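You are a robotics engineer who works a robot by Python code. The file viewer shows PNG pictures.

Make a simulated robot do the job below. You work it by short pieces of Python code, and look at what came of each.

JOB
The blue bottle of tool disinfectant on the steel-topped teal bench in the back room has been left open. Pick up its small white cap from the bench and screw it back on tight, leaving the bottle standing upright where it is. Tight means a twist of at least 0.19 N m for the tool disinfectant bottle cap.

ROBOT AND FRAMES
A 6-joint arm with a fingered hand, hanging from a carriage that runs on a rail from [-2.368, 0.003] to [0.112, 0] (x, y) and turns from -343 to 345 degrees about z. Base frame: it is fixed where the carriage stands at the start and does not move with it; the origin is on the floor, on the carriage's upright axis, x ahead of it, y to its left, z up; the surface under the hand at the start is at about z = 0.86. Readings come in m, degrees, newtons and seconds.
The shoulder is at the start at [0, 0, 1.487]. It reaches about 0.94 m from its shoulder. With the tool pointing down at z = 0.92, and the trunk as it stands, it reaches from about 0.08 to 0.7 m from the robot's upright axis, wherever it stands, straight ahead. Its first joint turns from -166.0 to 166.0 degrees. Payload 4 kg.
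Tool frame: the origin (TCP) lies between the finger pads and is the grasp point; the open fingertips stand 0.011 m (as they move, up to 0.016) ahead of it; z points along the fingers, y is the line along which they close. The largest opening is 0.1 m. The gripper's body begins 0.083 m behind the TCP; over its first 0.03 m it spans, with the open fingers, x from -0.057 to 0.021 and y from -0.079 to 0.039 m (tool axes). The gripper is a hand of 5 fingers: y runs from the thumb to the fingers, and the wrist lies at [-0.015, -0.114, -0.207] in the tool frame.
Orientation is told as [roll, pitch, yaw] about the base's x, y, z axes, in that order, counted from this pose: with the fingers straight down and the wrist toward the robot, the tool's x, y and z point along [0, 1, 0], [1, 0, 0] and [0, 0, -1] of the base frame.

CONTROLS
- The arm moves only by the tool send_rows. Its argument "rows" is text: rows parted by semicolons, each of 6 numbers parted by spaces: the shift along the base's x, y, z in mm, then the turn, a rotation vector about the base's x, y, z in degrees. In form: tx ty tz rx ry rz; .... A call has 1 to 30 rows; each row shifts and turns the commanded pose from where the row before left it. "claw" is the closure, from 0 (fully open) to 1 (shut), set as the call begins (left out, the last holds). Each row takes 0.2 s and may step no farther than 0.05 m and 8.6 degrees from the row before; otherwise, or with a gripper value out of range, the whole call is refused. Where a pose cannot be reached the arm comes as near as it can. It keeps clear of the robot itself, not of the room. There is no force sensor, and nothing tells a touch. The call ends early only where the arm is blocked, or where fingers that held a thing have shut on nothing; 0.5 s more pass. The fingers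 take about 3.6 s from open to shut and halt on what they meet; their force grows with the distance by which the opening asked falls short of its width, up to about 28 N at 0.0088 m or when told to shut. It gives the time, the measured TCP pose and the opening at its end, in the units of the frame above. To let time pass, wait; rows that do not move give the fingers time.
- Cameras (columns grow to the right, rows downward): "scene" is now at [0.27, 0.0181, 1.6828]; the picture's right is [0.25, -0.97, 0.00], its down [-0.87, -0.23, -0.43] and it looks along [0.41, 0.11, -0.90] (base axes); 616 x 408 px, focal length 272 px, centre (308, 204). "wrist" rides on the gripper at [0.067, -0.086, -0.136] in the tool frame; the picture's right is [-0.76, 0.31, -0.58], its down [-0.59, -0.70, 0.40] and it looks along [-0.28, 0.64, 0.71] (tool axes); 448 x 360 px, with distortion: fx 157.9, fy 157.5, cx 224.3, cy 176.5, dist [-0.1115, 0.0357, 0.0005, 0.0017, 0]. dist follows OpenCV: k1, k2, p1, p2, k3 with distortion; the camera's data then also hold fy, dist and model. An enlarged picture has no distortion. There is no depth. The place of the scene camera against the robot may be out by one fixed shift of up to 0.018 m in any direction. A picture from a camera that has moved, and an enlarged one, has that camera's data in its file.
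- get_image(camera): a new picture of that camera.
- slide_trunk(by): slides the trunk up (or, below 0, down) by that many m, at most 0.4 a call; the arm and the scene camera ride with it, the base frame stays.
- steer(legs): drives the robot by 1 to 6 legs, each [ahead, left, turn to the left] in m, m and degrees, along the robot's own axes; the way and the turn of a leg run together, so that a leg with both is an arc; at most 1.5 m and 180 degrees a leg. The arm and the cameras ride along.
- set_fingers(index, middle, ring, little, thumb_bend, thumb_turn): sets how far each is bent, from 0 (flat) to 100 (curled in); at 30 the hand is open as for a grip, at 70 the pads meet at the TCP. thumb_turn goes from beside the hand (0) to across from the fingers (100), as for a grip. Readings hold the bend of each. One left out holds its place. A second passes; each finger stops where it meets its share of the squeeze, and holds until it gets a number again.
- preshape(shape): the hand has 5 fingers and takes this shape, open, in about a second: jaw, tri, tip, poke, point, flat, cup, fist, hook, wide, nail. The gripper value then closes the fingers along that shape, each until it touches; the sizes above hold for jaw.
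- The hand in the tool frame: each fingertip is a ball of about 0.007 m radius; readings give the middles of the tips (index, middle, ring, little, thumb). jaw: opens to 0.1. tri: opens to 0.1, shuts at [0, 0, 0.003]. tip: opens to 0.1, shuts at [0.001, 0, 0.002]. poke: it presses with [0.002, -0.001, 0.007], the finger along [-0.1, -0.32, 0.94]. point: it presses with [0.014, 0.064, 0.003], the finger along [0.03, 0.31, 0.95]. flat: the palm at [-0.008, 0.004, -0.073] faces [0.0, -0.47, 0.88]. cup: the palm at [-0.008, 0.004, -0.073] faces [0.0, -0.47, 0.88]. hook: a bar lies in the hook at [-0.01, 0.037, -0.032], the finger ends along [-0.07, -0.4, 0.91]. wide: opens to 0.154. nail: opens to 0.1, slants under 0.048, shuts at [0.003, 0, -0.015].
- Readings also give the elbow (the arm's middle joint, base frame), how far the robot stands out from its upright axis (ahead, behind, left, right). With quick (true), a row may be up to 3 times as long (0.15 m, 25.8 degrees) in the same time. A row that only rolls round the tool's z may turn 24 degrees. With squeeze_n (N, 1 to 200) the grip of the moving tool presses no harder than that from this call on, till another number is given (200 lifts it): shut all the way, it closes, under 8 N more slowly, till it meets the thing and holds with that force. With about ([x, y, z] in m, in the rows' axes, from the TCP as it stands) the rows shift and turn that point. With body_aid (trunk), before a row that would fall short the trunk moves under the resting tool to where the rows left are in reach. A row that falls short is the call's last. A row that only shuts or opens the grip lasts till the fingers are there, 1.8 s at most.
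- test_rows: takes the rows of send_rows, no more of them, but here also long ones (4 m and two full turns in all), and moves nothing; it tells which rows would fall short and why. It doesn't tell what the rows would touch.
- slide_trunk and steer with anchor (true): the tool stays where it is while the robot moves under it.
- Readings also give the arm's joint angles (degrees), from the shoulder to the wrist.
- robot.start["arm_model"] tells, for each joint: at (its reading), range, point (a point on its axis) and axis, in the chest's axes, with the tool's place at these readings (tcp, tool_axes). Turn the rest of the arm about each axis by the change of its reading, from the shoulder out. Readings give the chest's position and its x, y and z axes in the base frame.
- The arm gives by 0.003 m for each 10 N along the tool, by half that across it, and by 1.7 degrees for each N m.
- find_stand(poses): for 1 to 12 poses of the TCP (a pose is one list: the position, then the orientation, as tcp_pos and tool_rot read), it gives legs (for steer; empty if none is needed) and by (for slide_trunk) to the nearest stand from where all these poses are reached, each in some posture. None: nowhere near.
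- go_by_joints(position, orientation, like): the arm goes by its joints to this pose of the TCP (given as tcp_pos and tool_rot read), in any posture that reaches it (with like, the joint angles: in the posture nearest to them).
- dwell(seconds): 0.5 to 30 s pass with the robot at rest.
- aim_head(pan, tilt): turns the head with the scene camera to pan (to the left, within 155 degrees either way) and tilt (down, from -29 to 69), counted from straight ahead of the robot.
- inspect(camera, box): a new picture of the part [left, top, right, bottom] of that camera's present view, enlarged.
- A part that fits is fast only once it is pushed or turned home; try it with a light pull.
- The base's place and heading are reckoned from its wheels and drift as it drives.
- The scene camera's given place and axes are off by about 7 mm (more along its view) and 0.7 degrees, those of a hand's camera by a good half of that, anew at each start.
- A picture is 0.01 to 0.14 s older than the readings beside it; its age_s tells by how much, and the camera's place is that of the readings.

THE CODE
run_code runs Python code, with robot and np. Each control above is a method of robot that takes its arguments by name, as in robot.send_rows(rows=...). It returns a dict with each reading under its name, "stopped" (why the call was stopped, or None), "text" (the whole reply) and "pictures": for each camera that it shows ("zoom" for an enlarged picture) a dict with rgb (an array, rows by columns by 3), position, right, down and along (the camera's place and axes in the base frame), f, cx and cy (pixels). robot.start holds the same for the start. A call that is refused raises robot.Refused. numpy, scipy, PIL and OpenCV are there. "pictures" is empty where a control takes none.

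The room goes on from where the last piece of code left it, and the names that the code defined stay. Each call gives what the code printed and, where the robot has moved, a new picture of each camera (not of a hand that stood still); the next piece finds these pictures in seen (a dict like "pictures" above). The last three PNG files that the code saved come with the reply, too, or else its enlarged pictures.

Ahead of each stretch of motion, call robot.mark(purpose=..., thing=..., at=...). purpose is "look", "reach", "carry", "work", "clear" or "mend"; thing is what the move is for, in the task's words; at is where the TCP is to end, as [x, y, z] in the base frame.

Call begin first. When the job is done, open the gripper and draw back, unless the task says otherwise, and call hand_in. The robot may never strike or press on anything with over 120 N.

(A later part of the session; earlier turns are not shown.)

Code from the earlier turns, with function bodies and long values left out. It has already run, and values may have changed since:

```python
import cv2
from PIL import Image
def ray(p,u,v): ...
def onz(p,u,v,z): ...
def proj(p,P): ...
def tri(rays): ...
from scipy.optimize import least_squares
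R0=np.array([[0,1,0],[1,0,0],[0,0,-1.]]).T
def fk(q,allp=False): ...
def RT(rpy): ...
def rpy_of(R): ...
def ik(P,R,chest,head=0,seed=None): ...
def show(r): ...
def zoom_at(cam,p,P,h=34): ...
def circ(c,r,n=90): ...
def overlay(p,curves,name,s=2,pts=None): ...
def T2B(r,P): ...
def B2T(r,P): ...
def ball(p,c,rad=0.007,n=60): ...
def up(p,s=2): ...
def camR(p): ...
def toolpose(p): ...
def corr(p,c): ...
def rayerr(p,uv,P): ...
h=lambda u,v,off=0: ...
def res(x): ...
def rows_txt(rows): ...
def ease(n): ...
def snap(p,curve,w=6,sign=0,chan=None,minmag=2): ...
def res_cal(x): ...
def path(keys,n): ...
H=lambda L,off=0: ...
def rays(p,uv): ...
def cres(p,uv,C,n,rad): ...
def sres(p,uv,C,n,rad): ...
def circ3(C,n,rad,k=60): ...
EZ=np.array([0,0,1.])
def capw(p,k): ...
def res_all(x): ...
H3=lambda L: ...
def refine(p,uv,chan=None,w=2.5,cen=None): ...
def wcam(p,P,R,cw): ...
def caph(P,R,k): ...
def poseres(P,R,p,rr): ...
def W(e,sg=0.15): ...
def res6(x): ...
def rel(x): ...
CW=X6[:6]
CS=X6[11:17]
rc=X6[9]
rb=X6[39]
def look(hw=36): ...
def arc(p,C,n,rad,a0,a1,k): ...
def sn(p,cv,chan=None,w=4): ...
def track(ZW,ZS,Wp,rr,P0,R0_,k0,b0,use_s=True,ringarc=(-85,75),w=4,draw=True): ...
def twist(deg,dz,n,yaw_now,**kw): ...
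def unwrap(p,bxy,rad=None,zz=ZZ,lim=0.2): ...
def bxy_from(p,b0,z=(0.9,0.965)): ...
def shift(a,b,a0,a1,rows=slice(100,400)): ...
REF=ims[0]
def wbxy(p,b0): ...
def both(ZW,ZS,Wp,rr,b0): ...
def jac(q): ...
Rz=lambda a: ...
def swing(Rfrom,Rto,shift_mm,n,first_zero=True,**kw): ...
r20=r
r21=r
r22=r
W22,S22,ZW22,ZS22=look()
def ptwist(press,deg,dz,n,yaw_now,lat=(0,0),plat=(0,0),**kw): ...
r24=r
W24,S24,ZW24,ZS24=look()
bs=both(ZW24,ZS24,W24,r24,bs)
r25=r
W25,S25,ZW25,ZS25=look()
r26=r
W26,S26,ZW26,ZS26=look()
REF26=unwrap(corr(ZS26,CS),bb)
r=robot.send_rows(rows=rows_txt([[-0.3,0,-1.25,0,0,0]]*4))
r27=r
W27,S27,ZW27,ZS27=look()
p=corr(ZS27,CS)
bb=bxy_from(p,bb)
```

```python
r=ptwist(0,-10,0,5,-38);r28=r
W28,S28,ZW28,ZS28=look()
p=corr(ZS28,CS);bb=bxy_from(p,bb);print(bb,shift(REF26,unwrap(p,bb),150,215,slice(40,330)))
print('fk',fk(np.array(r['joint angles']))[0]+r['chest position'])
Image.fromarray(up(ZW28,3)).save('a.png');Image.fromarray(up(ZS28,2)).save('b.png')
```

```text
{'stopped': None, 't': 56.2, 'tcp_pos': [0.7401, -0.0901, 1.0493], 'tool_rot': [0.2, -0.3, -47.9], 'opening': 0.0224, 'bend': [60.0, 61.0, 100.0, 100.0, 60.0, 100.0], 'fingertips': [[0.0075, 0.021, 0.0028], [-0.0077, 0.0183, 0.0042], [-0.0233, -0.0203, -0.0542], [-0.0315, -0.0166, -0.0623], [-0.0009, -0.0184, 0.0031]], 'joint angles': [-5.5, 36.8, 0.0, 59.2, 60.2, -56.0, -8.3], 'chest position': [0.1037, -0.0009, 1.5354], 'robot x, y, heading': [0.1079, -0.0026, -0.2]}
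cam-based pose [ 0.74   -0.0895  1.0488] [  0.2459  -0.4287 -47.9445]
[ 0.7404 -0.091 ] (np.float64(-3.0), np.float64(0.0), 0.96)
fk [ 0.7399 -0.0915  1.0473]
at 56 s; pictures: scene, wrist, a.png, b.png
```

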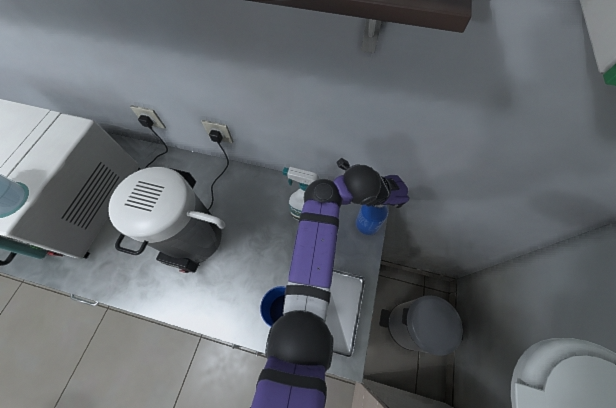

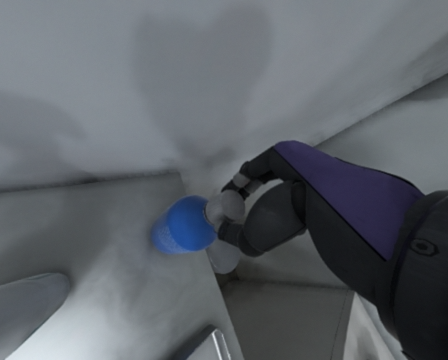

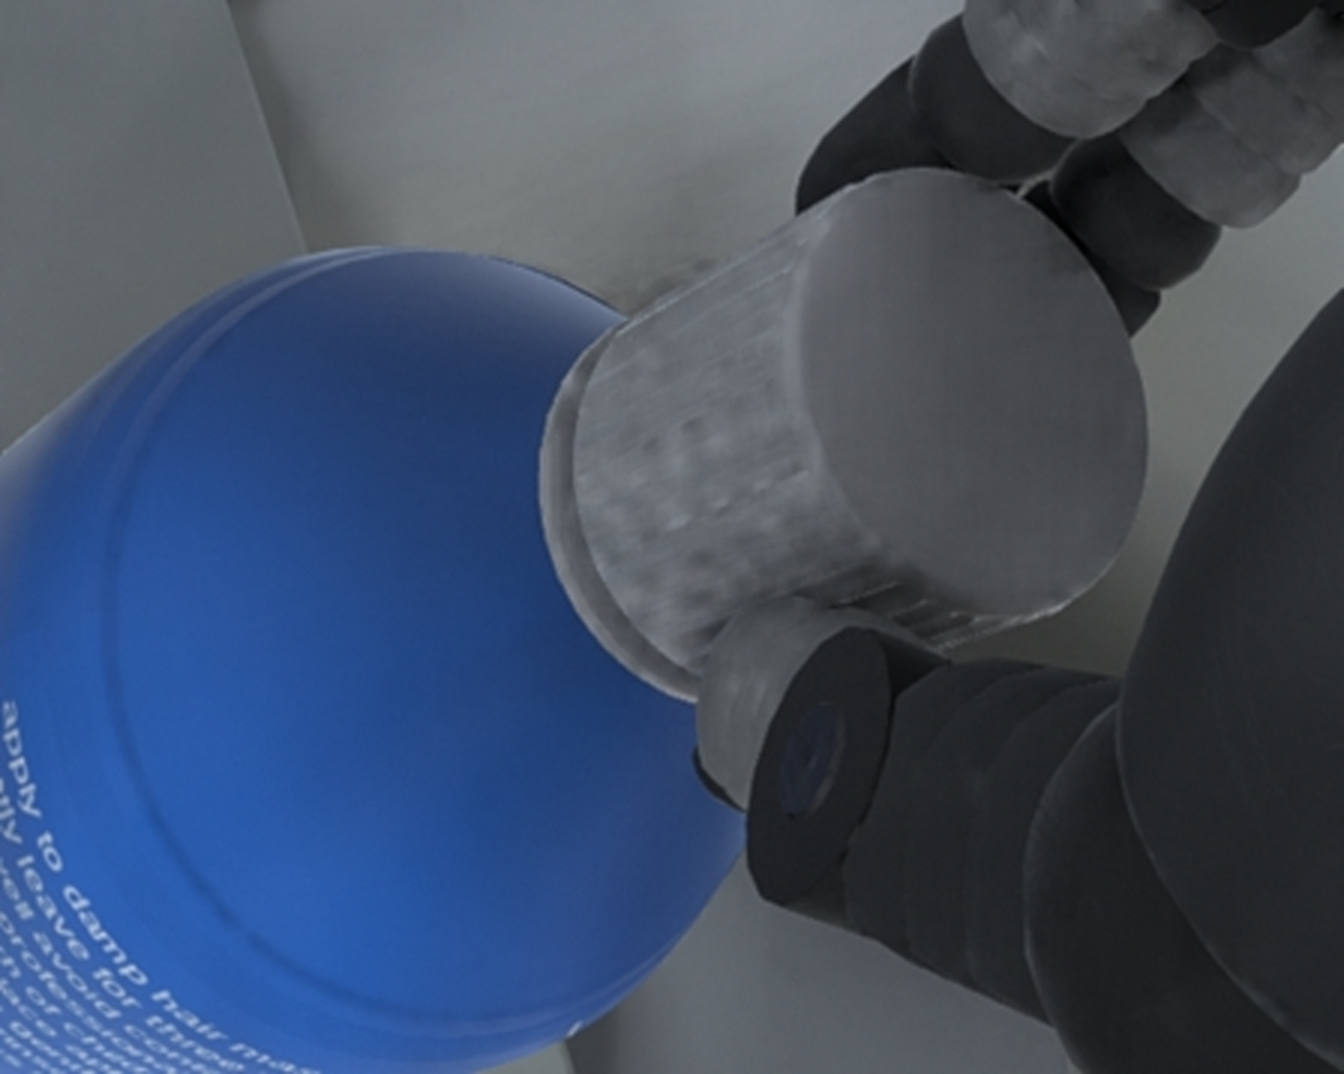

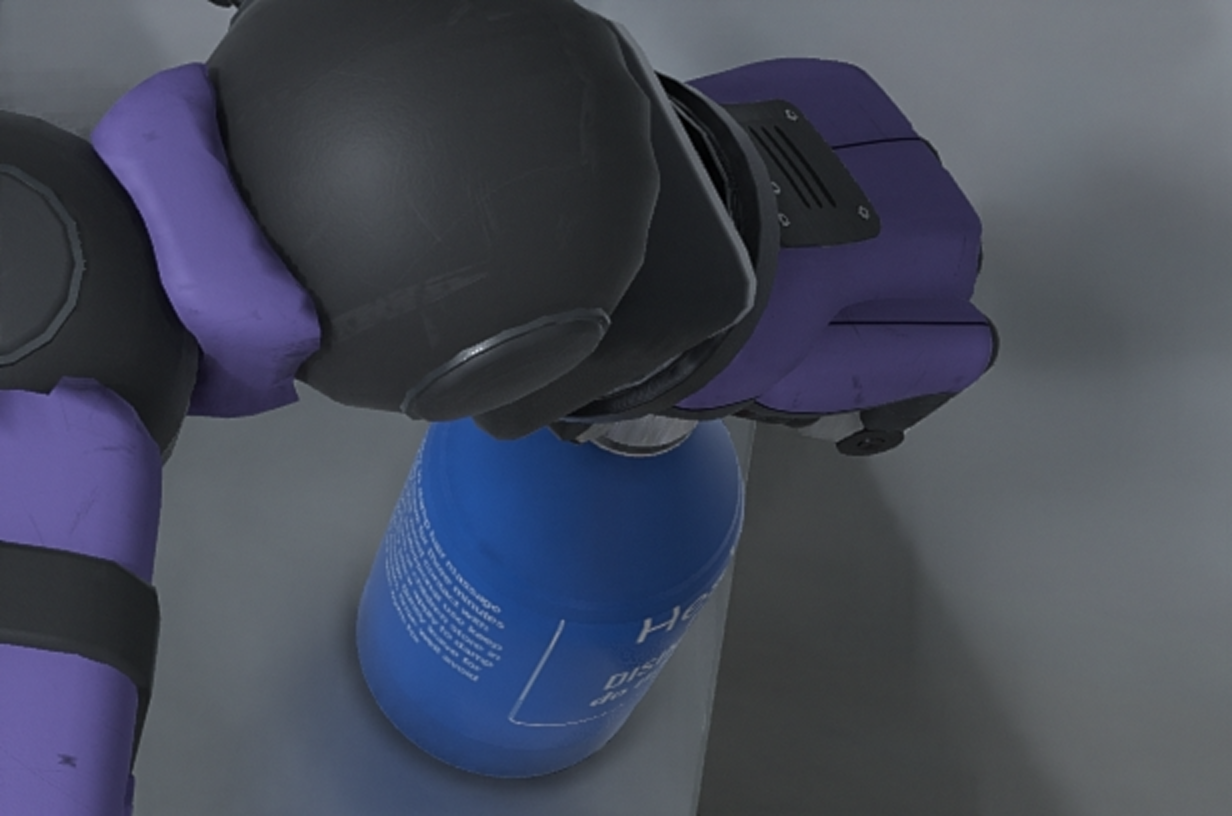

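```python
def capun(ZW,k0=(0.002,-0.0003,-0.0115)):
    P=np.zeros(3);R=R0;a=wcam(ZW,P,R,CW);x=np.array(k0,float)
    for it in range(2):
        C=R@x
        o=sn(a,arc(a,C,EZ,rc,110,265,18),None,8 if it==0 else 2)
        x=least_squares(lambda x:np.r_[cres(a,o,R@x,EZ,rc),(x[2]-k0[2])*3000],x,x_scale=.001,loss='soft_l1',f_scale=.1).x
    C=R@x
    A,Z=np.meshgrid(np.radians(np.arange(60,225,0.125)),np.arange(-0.001,-0.028,-0.0002))
    Pp=np.c_[C[0]+rb*np.cos(A).ravel(),C[1]+rb*np.sin(A).ravel(),C[2]+Z.ravel()]
    uv=proj(a,Pp).astype(np.float32).reshape(*A.shape,2)
    g=cv2.remap(a['rgb'].astype(np.float32).mean(2),uv[...,0],uv[...,1],cv2.INTER_CUBIC)
    lg=np.log(g+5);hp=lg-cv2.GaussianBlur(lg,(0,0),sigmaX=35,sigmaY=2)
    return x,hp
out=[]
for nm,Z,k0 in (('22',ZW22,(0,-.0045,-.0115)),('24',ZW24,None),('25',ZW25,None),('26',ZW26,None),('27',ZW27,None),('28',ZW28,None)):
    x,hp=capun(Z) if k0 is None else capun(Z,k0);print(nm,x)
    im=np.clip(128+hp*900,0,255).astype(np.uint8);pr=np.clip(128+hp[5:-10].mean(0)*1500,0,255).astype(np.uint8)
    out+=[im,np.tile(pr,(25,1)),np.zeros((4,im.shape[1]),np.uint8)]
Image.fromarray(np.vstack(out)).save('a.png')
```

```text
22 [ 0.0001 -0.0044 -0.0115]
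24 [ 0.0018  0.0006 -0.0115]
25 [ 0.0021  0.0007 -0.0115]
26 [ 0.0022  0.0008 -0.0115]
27 [ 0.0023  0.0009 -0.0115]
28 [ 0.0017  0.0009 -0.0115]
at 56 s; pictures: a.png
```

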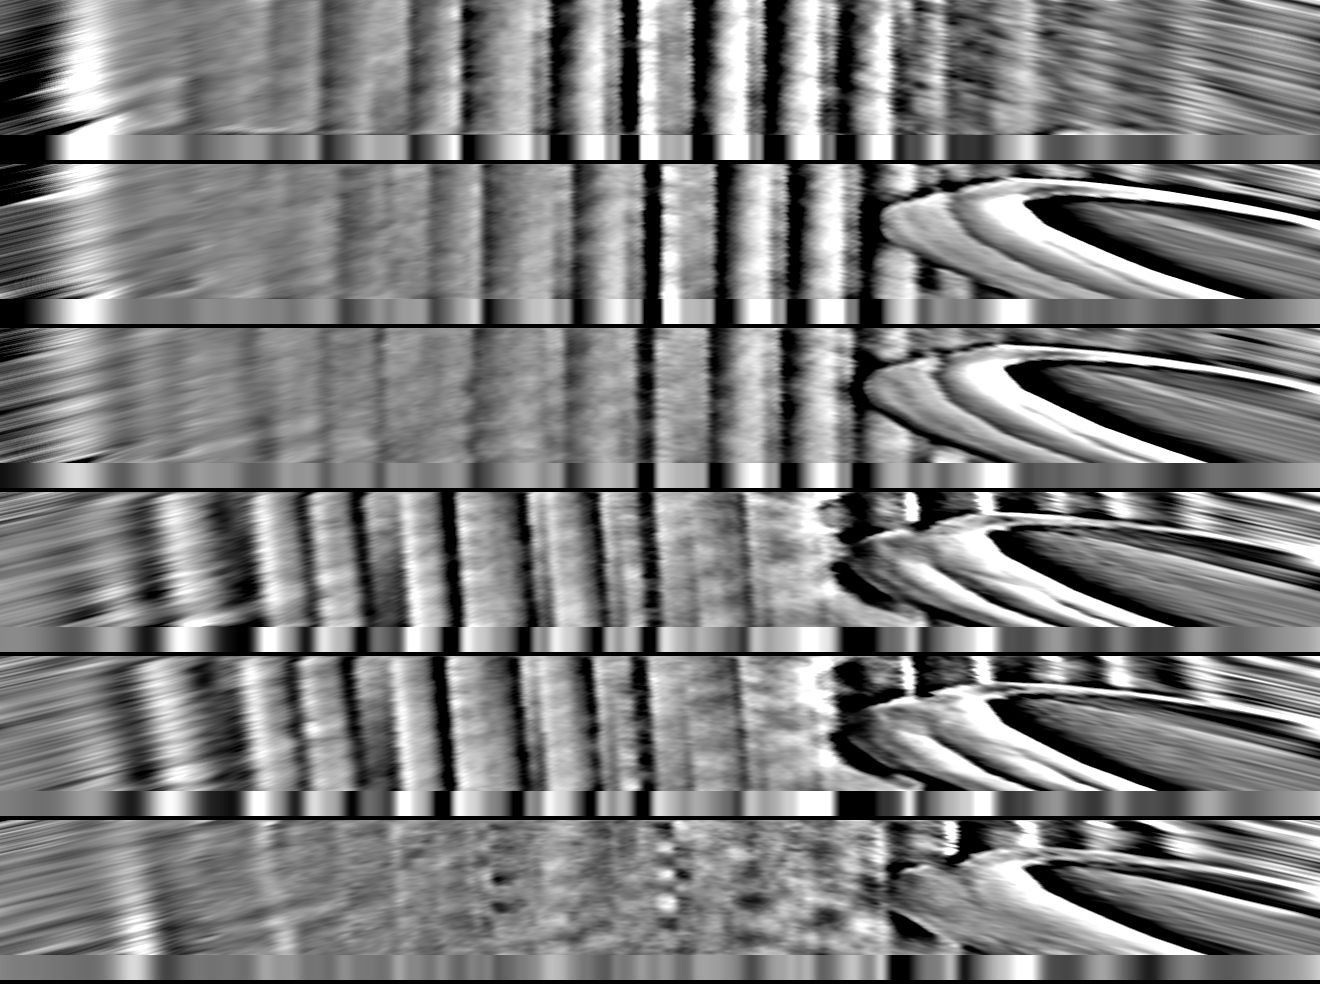

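```python
def capsheet(L):
    out=[]
    for Z in L:
        x,hp=capun(Z);print(x,end=' ')
        im=np.clip(128+hp*700,0,255).astype(np.uint8);pr=np.clip(128+hp[5:-10].mean(0)*1500,0,255).astype(np.uint8)
        out+=[im,np.tile(pr,(25,1)),np.zeros((4,im.shape[1]),np.uint8)]
    print();Image.fromarray(np.vstack(out)).save('c.png')
r=ptwist(0,-8,-1,5,-48,lat=(-0.2,0));r29=r
W29,S29,ZW29,ZS29=look()
p=corr(ZS29,CS);bb=bxy_from(p,bb);print(bb,shift(REF26,unwrap(p,bb),150,215,slice(40,330)))
print('fk',fk(np.array(r['joint angles']))[0]+r['chest position'])
Image.fromarray(up(ZW29,3)).save('a.png');Image.fromarray(up(ZS29,2)).save('b.png');capsheet([ZW27,ZW28,ZW29])
```

```text
{'stopped': None, 't': 57.5, 'tcp_pos': [0.7406, -0.0893, 1.0475], 'tool_rot': [0.5, -0.5, -55.5], 'opening': 0.0224, 'bend': [57.0, 60.0, 100.0, 100.0, 65.0, 100.0], 'fingertips': [[0.0079, 0.0235, 0.0043], [-0.0116, 0.0188, 0.0049], [-0.0233, -0.0203, -0.0542], [-0.0315, -0.0166, -0.0623], [-0.001, -0.0158, 0.0012]], 'joint angles': [-7.1, 40.4, 0.0, 52.1, 65.2, -53.6, -3.3], 'chest position': [0.104, -0.0008, 1.5354], 'robot x, y, heading': [0.1079, -0.0026, -0.2]}
cam-based pose [ 0.7405 -0.0887  1.0481] [  0.4095  -0.6483 -55.5714]
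[ 0.743  -0.0926] (np.float64(-11.25), np.float64(0.25), 0.95)
fk [ 0.7405 -0.0895  1.0461]
[ 0.0023  0.0009 -0.0115] [ 0.0017  0.0009 -0.0115] [ 0.0011  0.0041 -0.0115]
at 57 s; pictures: scene, wrist, a.png, b.png, c.png
```

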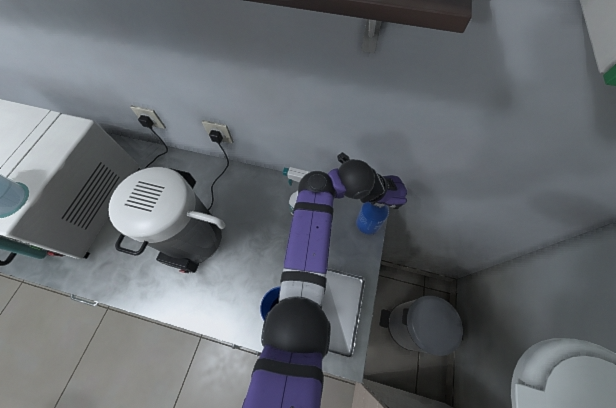

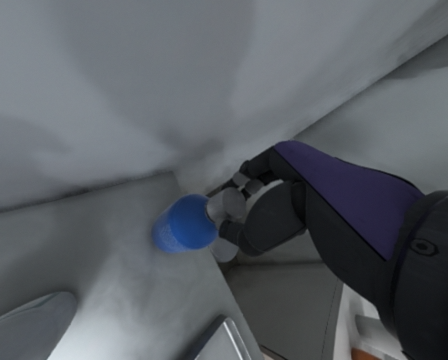

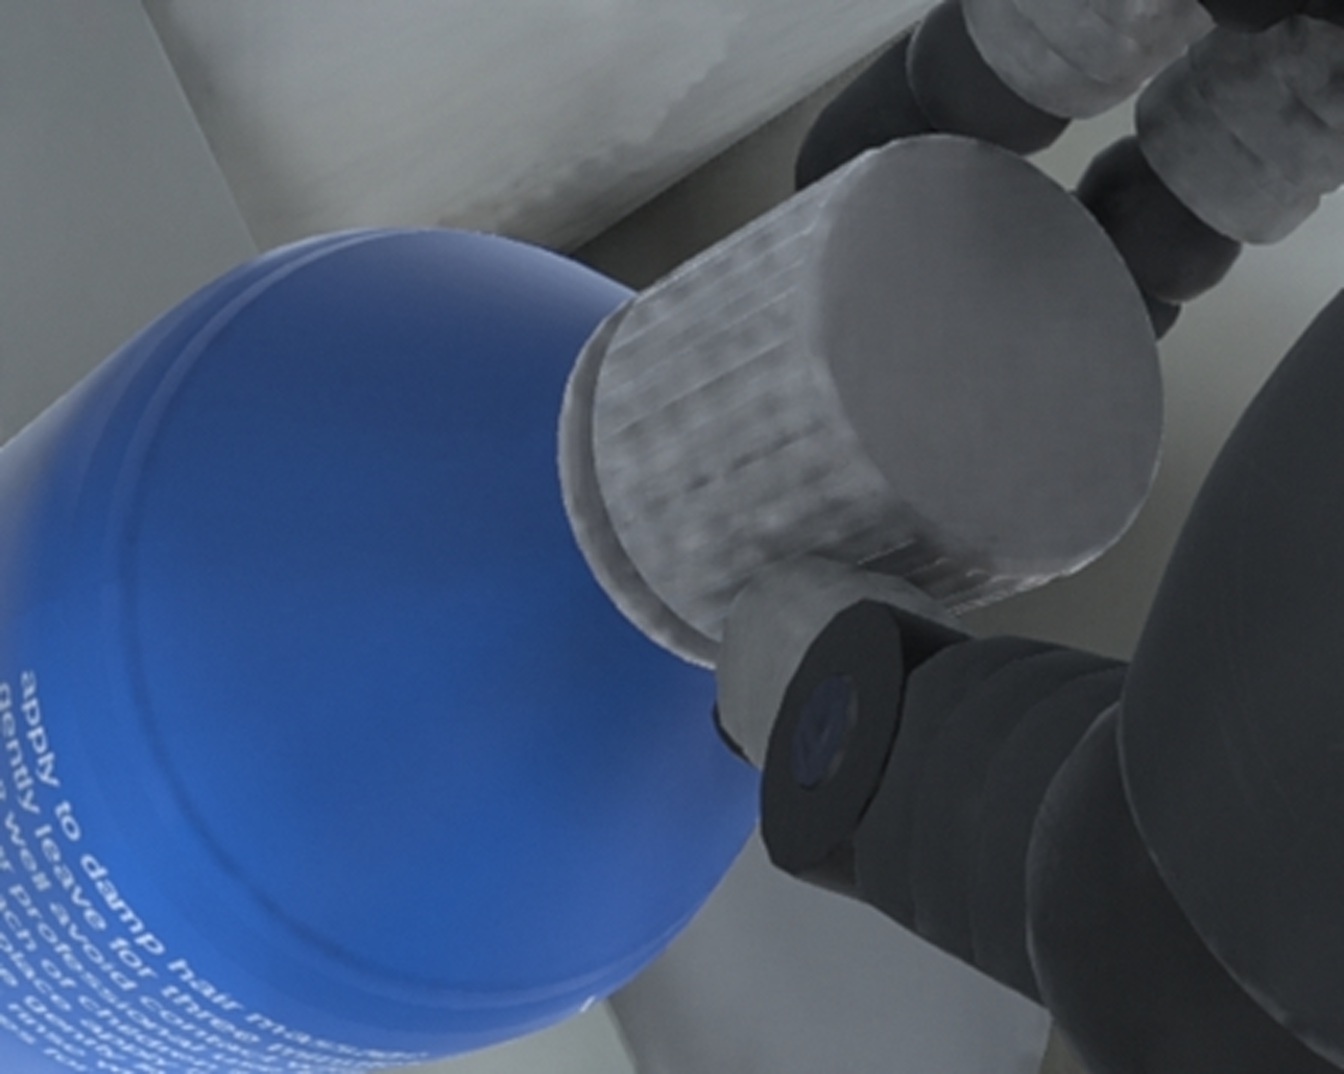

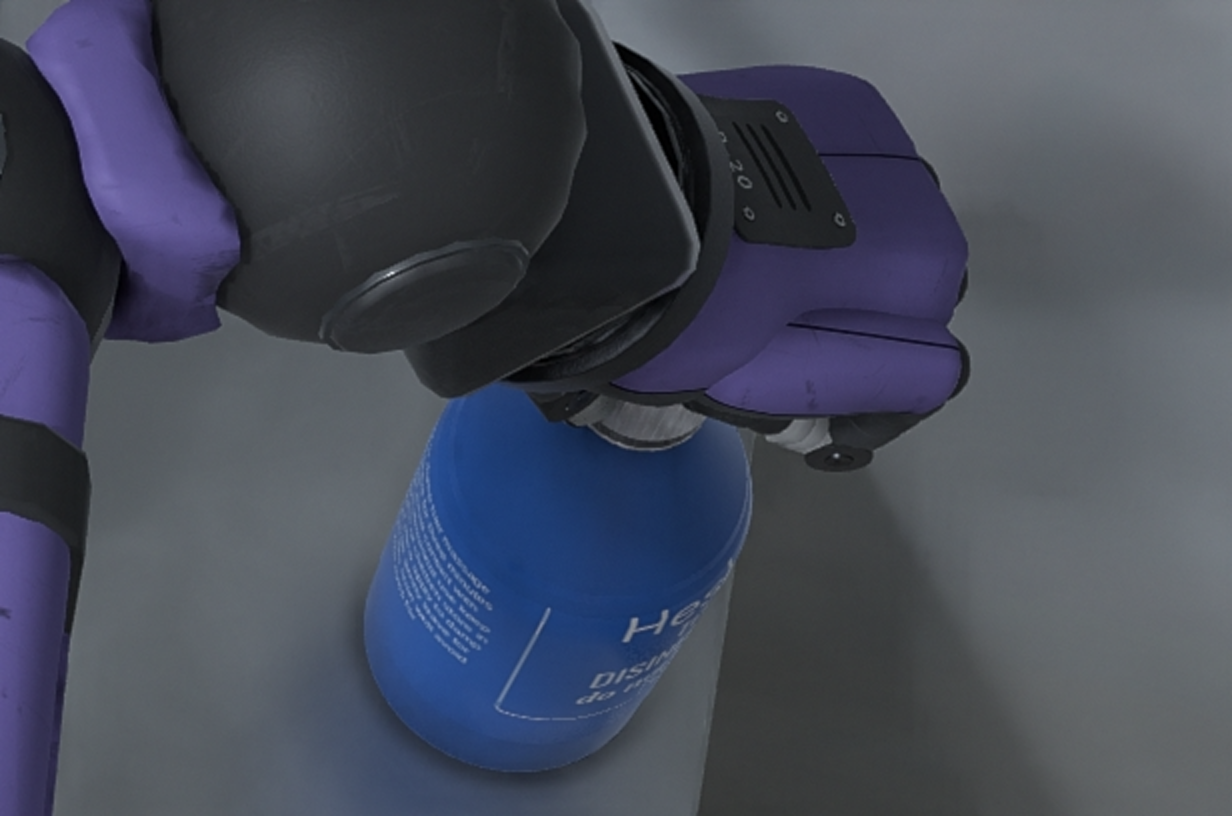

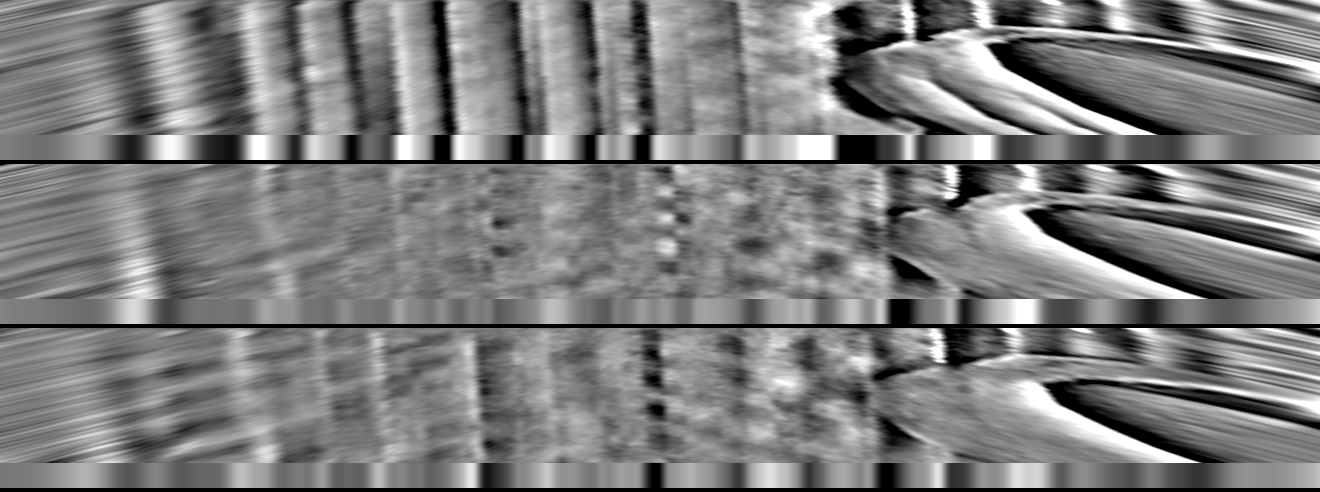

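```python
KAX=np.array([0.001,0.0053,0.004])
r=ptwist(4,-7,0,5,-56,plat=(-0.9,0));r30=r
W30,S30,ZW30,ZS30=look()
p=corr(ZS30,CS);bb=bxy_from(p,bb);print(bb,wbxy(p,bb+[.0004,.0005]),shift(REF26,unwrap(p,bb),160,215,slice(40,330)))
print('fk',fk(np.array(r['joint angles']))[0]+r['chest position'])
for rr in (r20,r21,r22,r24,r25,r26,r27,r28,r29,r30): print(rr['tool_rot'],rpy_of(fk(np.array(rr['joint angles']))[1]).round(2),rr['chest axes'][0])
Image.fromarray(up(ZW30,3)).save('a.png');Image.fromarray(up(ZS30,2)).save('b.png')
def capsheet(L):
    out=[]
    for Z,k0 in L:
        x,hp=capun(Z,(*k0,-.0115));print(x,end=' ')
        im=np.clip(128+hp*700,0,255).astype(np.uint8);pr=np.clip(128+hp[5:-10].mean(0)*1500,0,255).astype(np.uint8)
        out+=[im,np.tile(pr,(25,1)),np.zeros((4,im.shape[1]),np.uint8)]
    print();Image.fromarray(np.vstack(out)).save('c.png')
capsheet([(ZW27,(.002,.001)),(ZW28,(.002,.001)),(ZW29,(.001,.004)),(ZW30,(.001,.004))])
```

```text
{'stopped': None, 't': 59.5, 'tcp_pos': [0.7435, -0.0889, 1.0472], 'tool_rot': [0.4, -0.6, -62.9], 'opening': 0.0223, 'bend': [58.0, 60.0, 100.0, 100.0, 60.0, 100.0], 'fingertips': [[0.0079, 0.0235, 0.0043], [-0.0116, 0.0188, 0.0049], [-0.0233, -0.0203, -0.0542], [-0.0315, -0.0166, -0.0623], [-0.0018, -0.0161, 0.0006]], 'joint angles': [-8.1, 44.8, 0.0, 43.0, 67.8, -51.5, 3.9], 'chest position': [0.1041, -0.0008, 1.5354], 'robot x, y, heading': [0.1079, -0.0026, -0.2]}
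cam-based pose [ 0.7421 -0.0875  1.0463] [  0.5182  -0.762  -62.8833]
[ 0.7438 -0.0925] [ 0.744  -0.0921] (np.float64(-13.0), np.float64(0.5), 0.92)
fk [ 0.7423 -0.0892  1.0449]
[0.2, 0.1, -40.2] [  0.07   0.03 -40.17] [1.0, 0.0, 0.0005]
[0.1, 0.0, -70.0] [  0.14   0.07 -70.09] [1.0, 0.0, 0.0007]
[-0.3, -0.1, 46.8] [-0.38 -0.12 46.76] [1.0, 0.0, -0.0001]
[-0.5, -0.4, 33.0] [-0.51 -0.38 32.92] [1.0, 0.0, 0.0007]
[-0.5, -0.5, 18.1] [-0.42 -0.53 18.26] [1.0, -0.0001, 0.0007]
[0.2, -0.6, -37.9] [  0.13  -0.55 -37.78] [1.0, 0.0, 0.0008]
[0.2, -0.7, -37.9] [  0.12  -0.62 -37.74] [1.0, 0.0001, 0.0009]
[0.2, -0.3, -47.9] [  0.19  -0.31 -47.94] [1.0, -0.0001, 0.0012]
[0.5, -0.5, -55.5] [  0.27  -0.52 -55.46] [1.0, 0.0, 0.0015]
[0.4, -0.6, -62.9] [  0.36  -0.72 -62.77] [1.0, 0.0, 0.0017]
[ 0.0023  0.001  -0.0115] [ 0.0017  0.0009 -0.0115] [ 0.0013  0.0045 -0.0115] [ 0.0001  0.005  -0.0115]
at 60 s; pictures: scene, wrist, a.png, b.png, c.png
```

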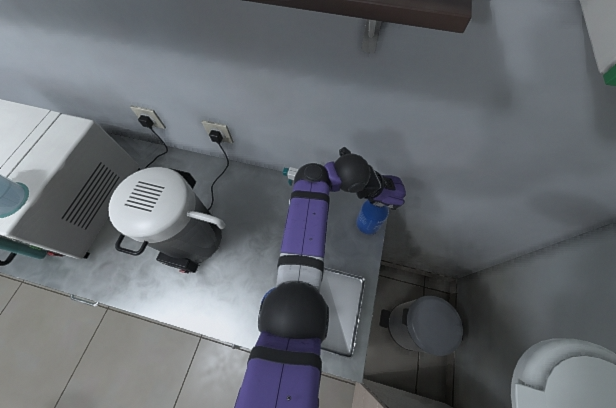

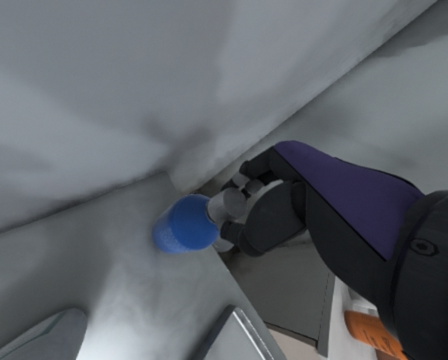

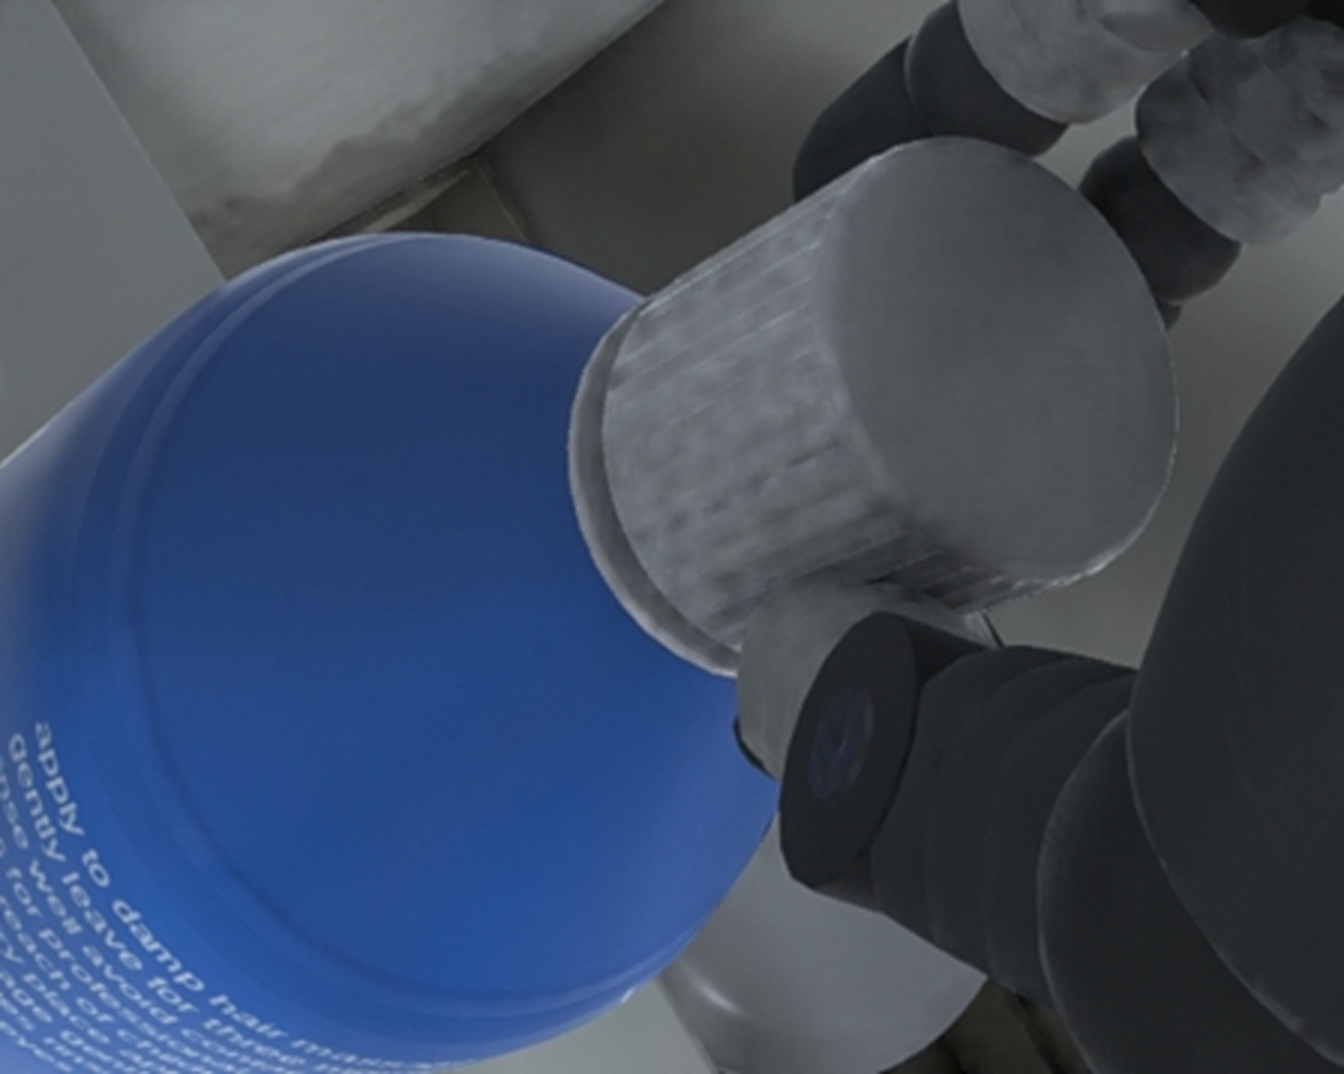

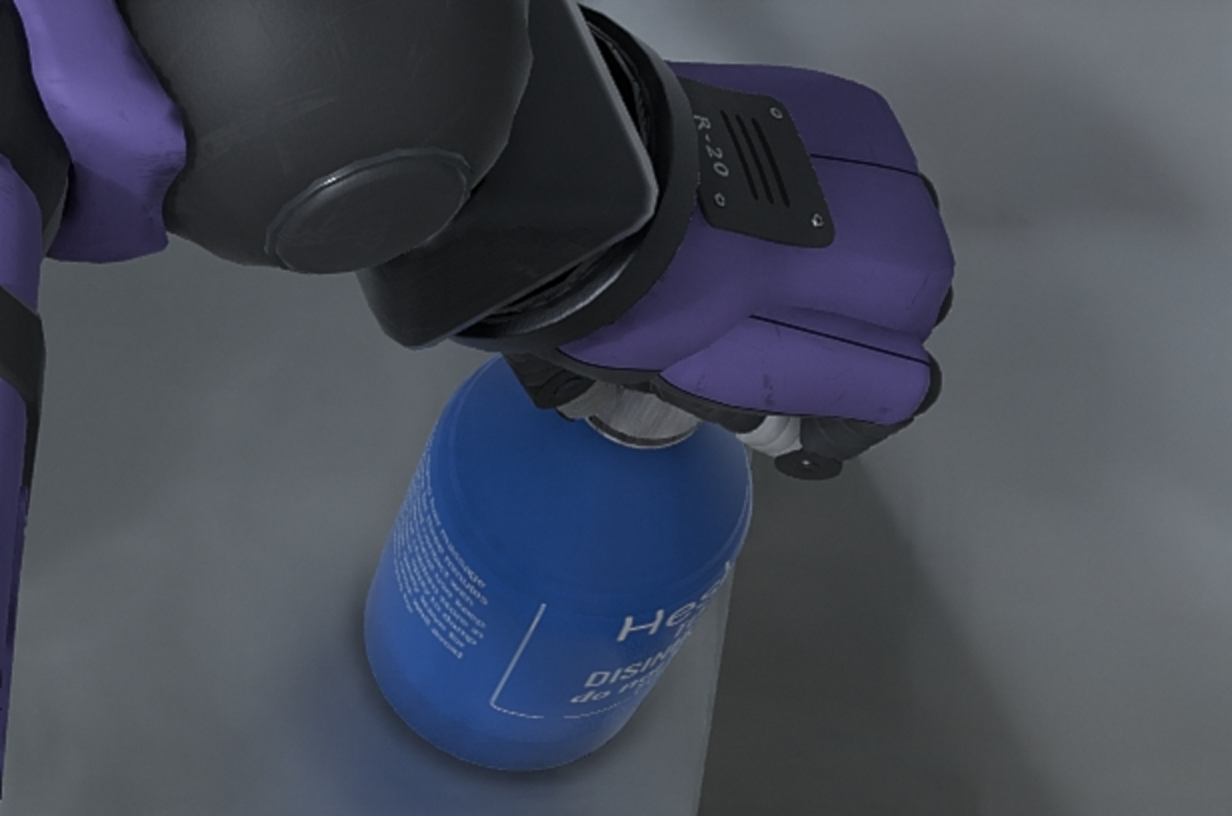

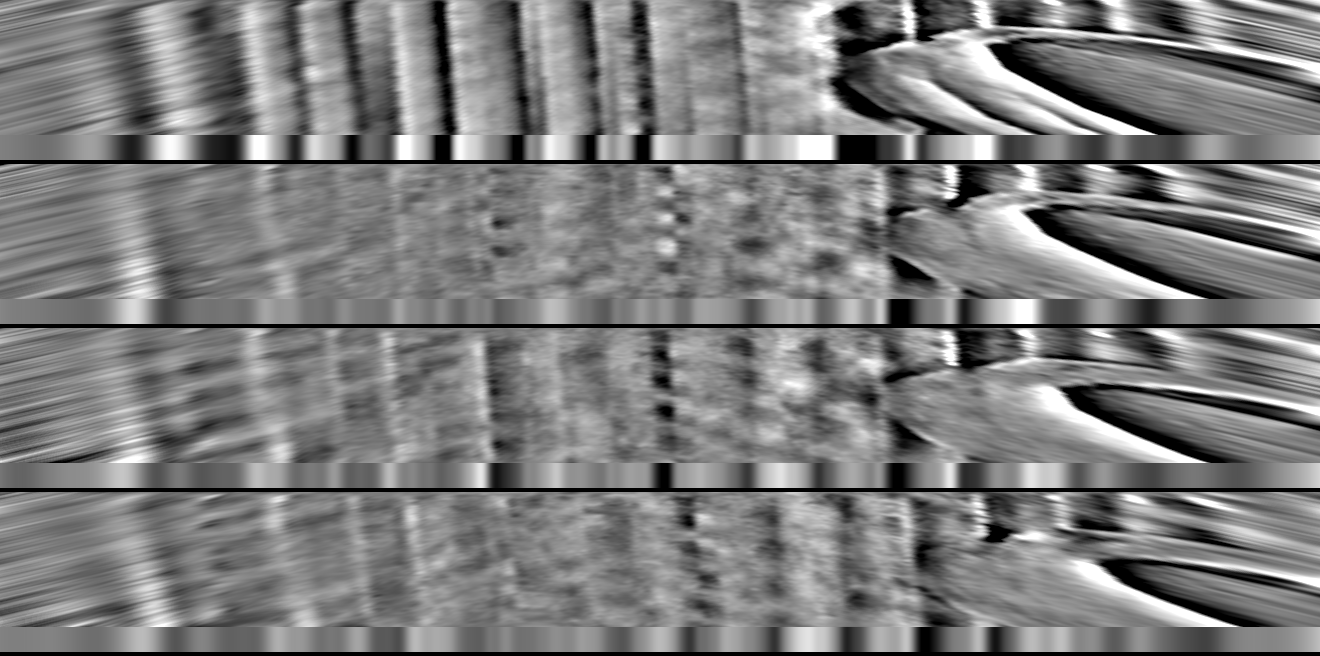

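```python
KAX=np.array([0.0,0.0057,0.004])
r=ptwist(0,-7,0,5,-63);r31=r
W31,S31,ZW31,ZS31=look()
p=corr(ZS31,CS);bb=bxy_from(p,bb);print(bb,wbxy(p,bb+[.0004,.0005]),shift(REF26,unwrap(p,bb),160,215,slice(40,330)))
pf,Rf=fk(np.array(r['joint angles']));print('fk',pf+r['chest position'],rpy_of(Rf),r['chest axes'][0])
Image.fromarray(up(ZW31,3)).save('a.png');Image.fromarray(up(ZS31,2)).save('b.png')
capsheet([(ZW27,(.002,.001)),(ZW29,(.001,.004)),(ZW30,(.0,.005)),(ZW31,(.0,.005))])
```

```text
{'stopped': None, 't': 61.1, 'tcp_pos': [0.7445, -0.0893, 1.0466], 'tool_rot': [0.5, -0.7, -69.6], 'opening': 0.0219, 'bend': [58.0, 59.0, 100.0, 100.0, 60.0, 100.0], 'fingertips': [[0.0092, 0.0236, 0.0036], [-0.0116, 0.0188, 0.0049], [-0.0233, -0.0203, -0.0542], [-0.0315, -0.0166, -0.0623], [-0.0028, -0.0164, 0.0007]], 'joint angles': [-8.6, 49.9, 0.0, 32.3, 68.4, -50.1, 12.5], 'chest position': [0.1042, -0.0007, 1.5355], 'robot x, y, heading': [0.1079, -0.0026, -0.2]}
cam-based pose [ 0.742  -0.0885  1.046 ] [  0.4778  -0.803  -69.6577]
[ 0.7445 -0.0932] [ 0.7448 -0.0928] (np.float64(-17.75), np.float64(0.25), 0.93)
fk [ 0.7434 -0.0895  1.0446] [  0.3557  -0.6202 -69.5703] [1.0, 0.0001, 0.0018]
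[ 0.0023  0.001  -0.0115] [ 0.0013  0.0045 -0.0115] [-0.0002  0.0049 -0.0115] [-0.0001  0.005  -0.0115]
at 61 s; pictures: scene, wrist, a.png, b.png, c.png
```

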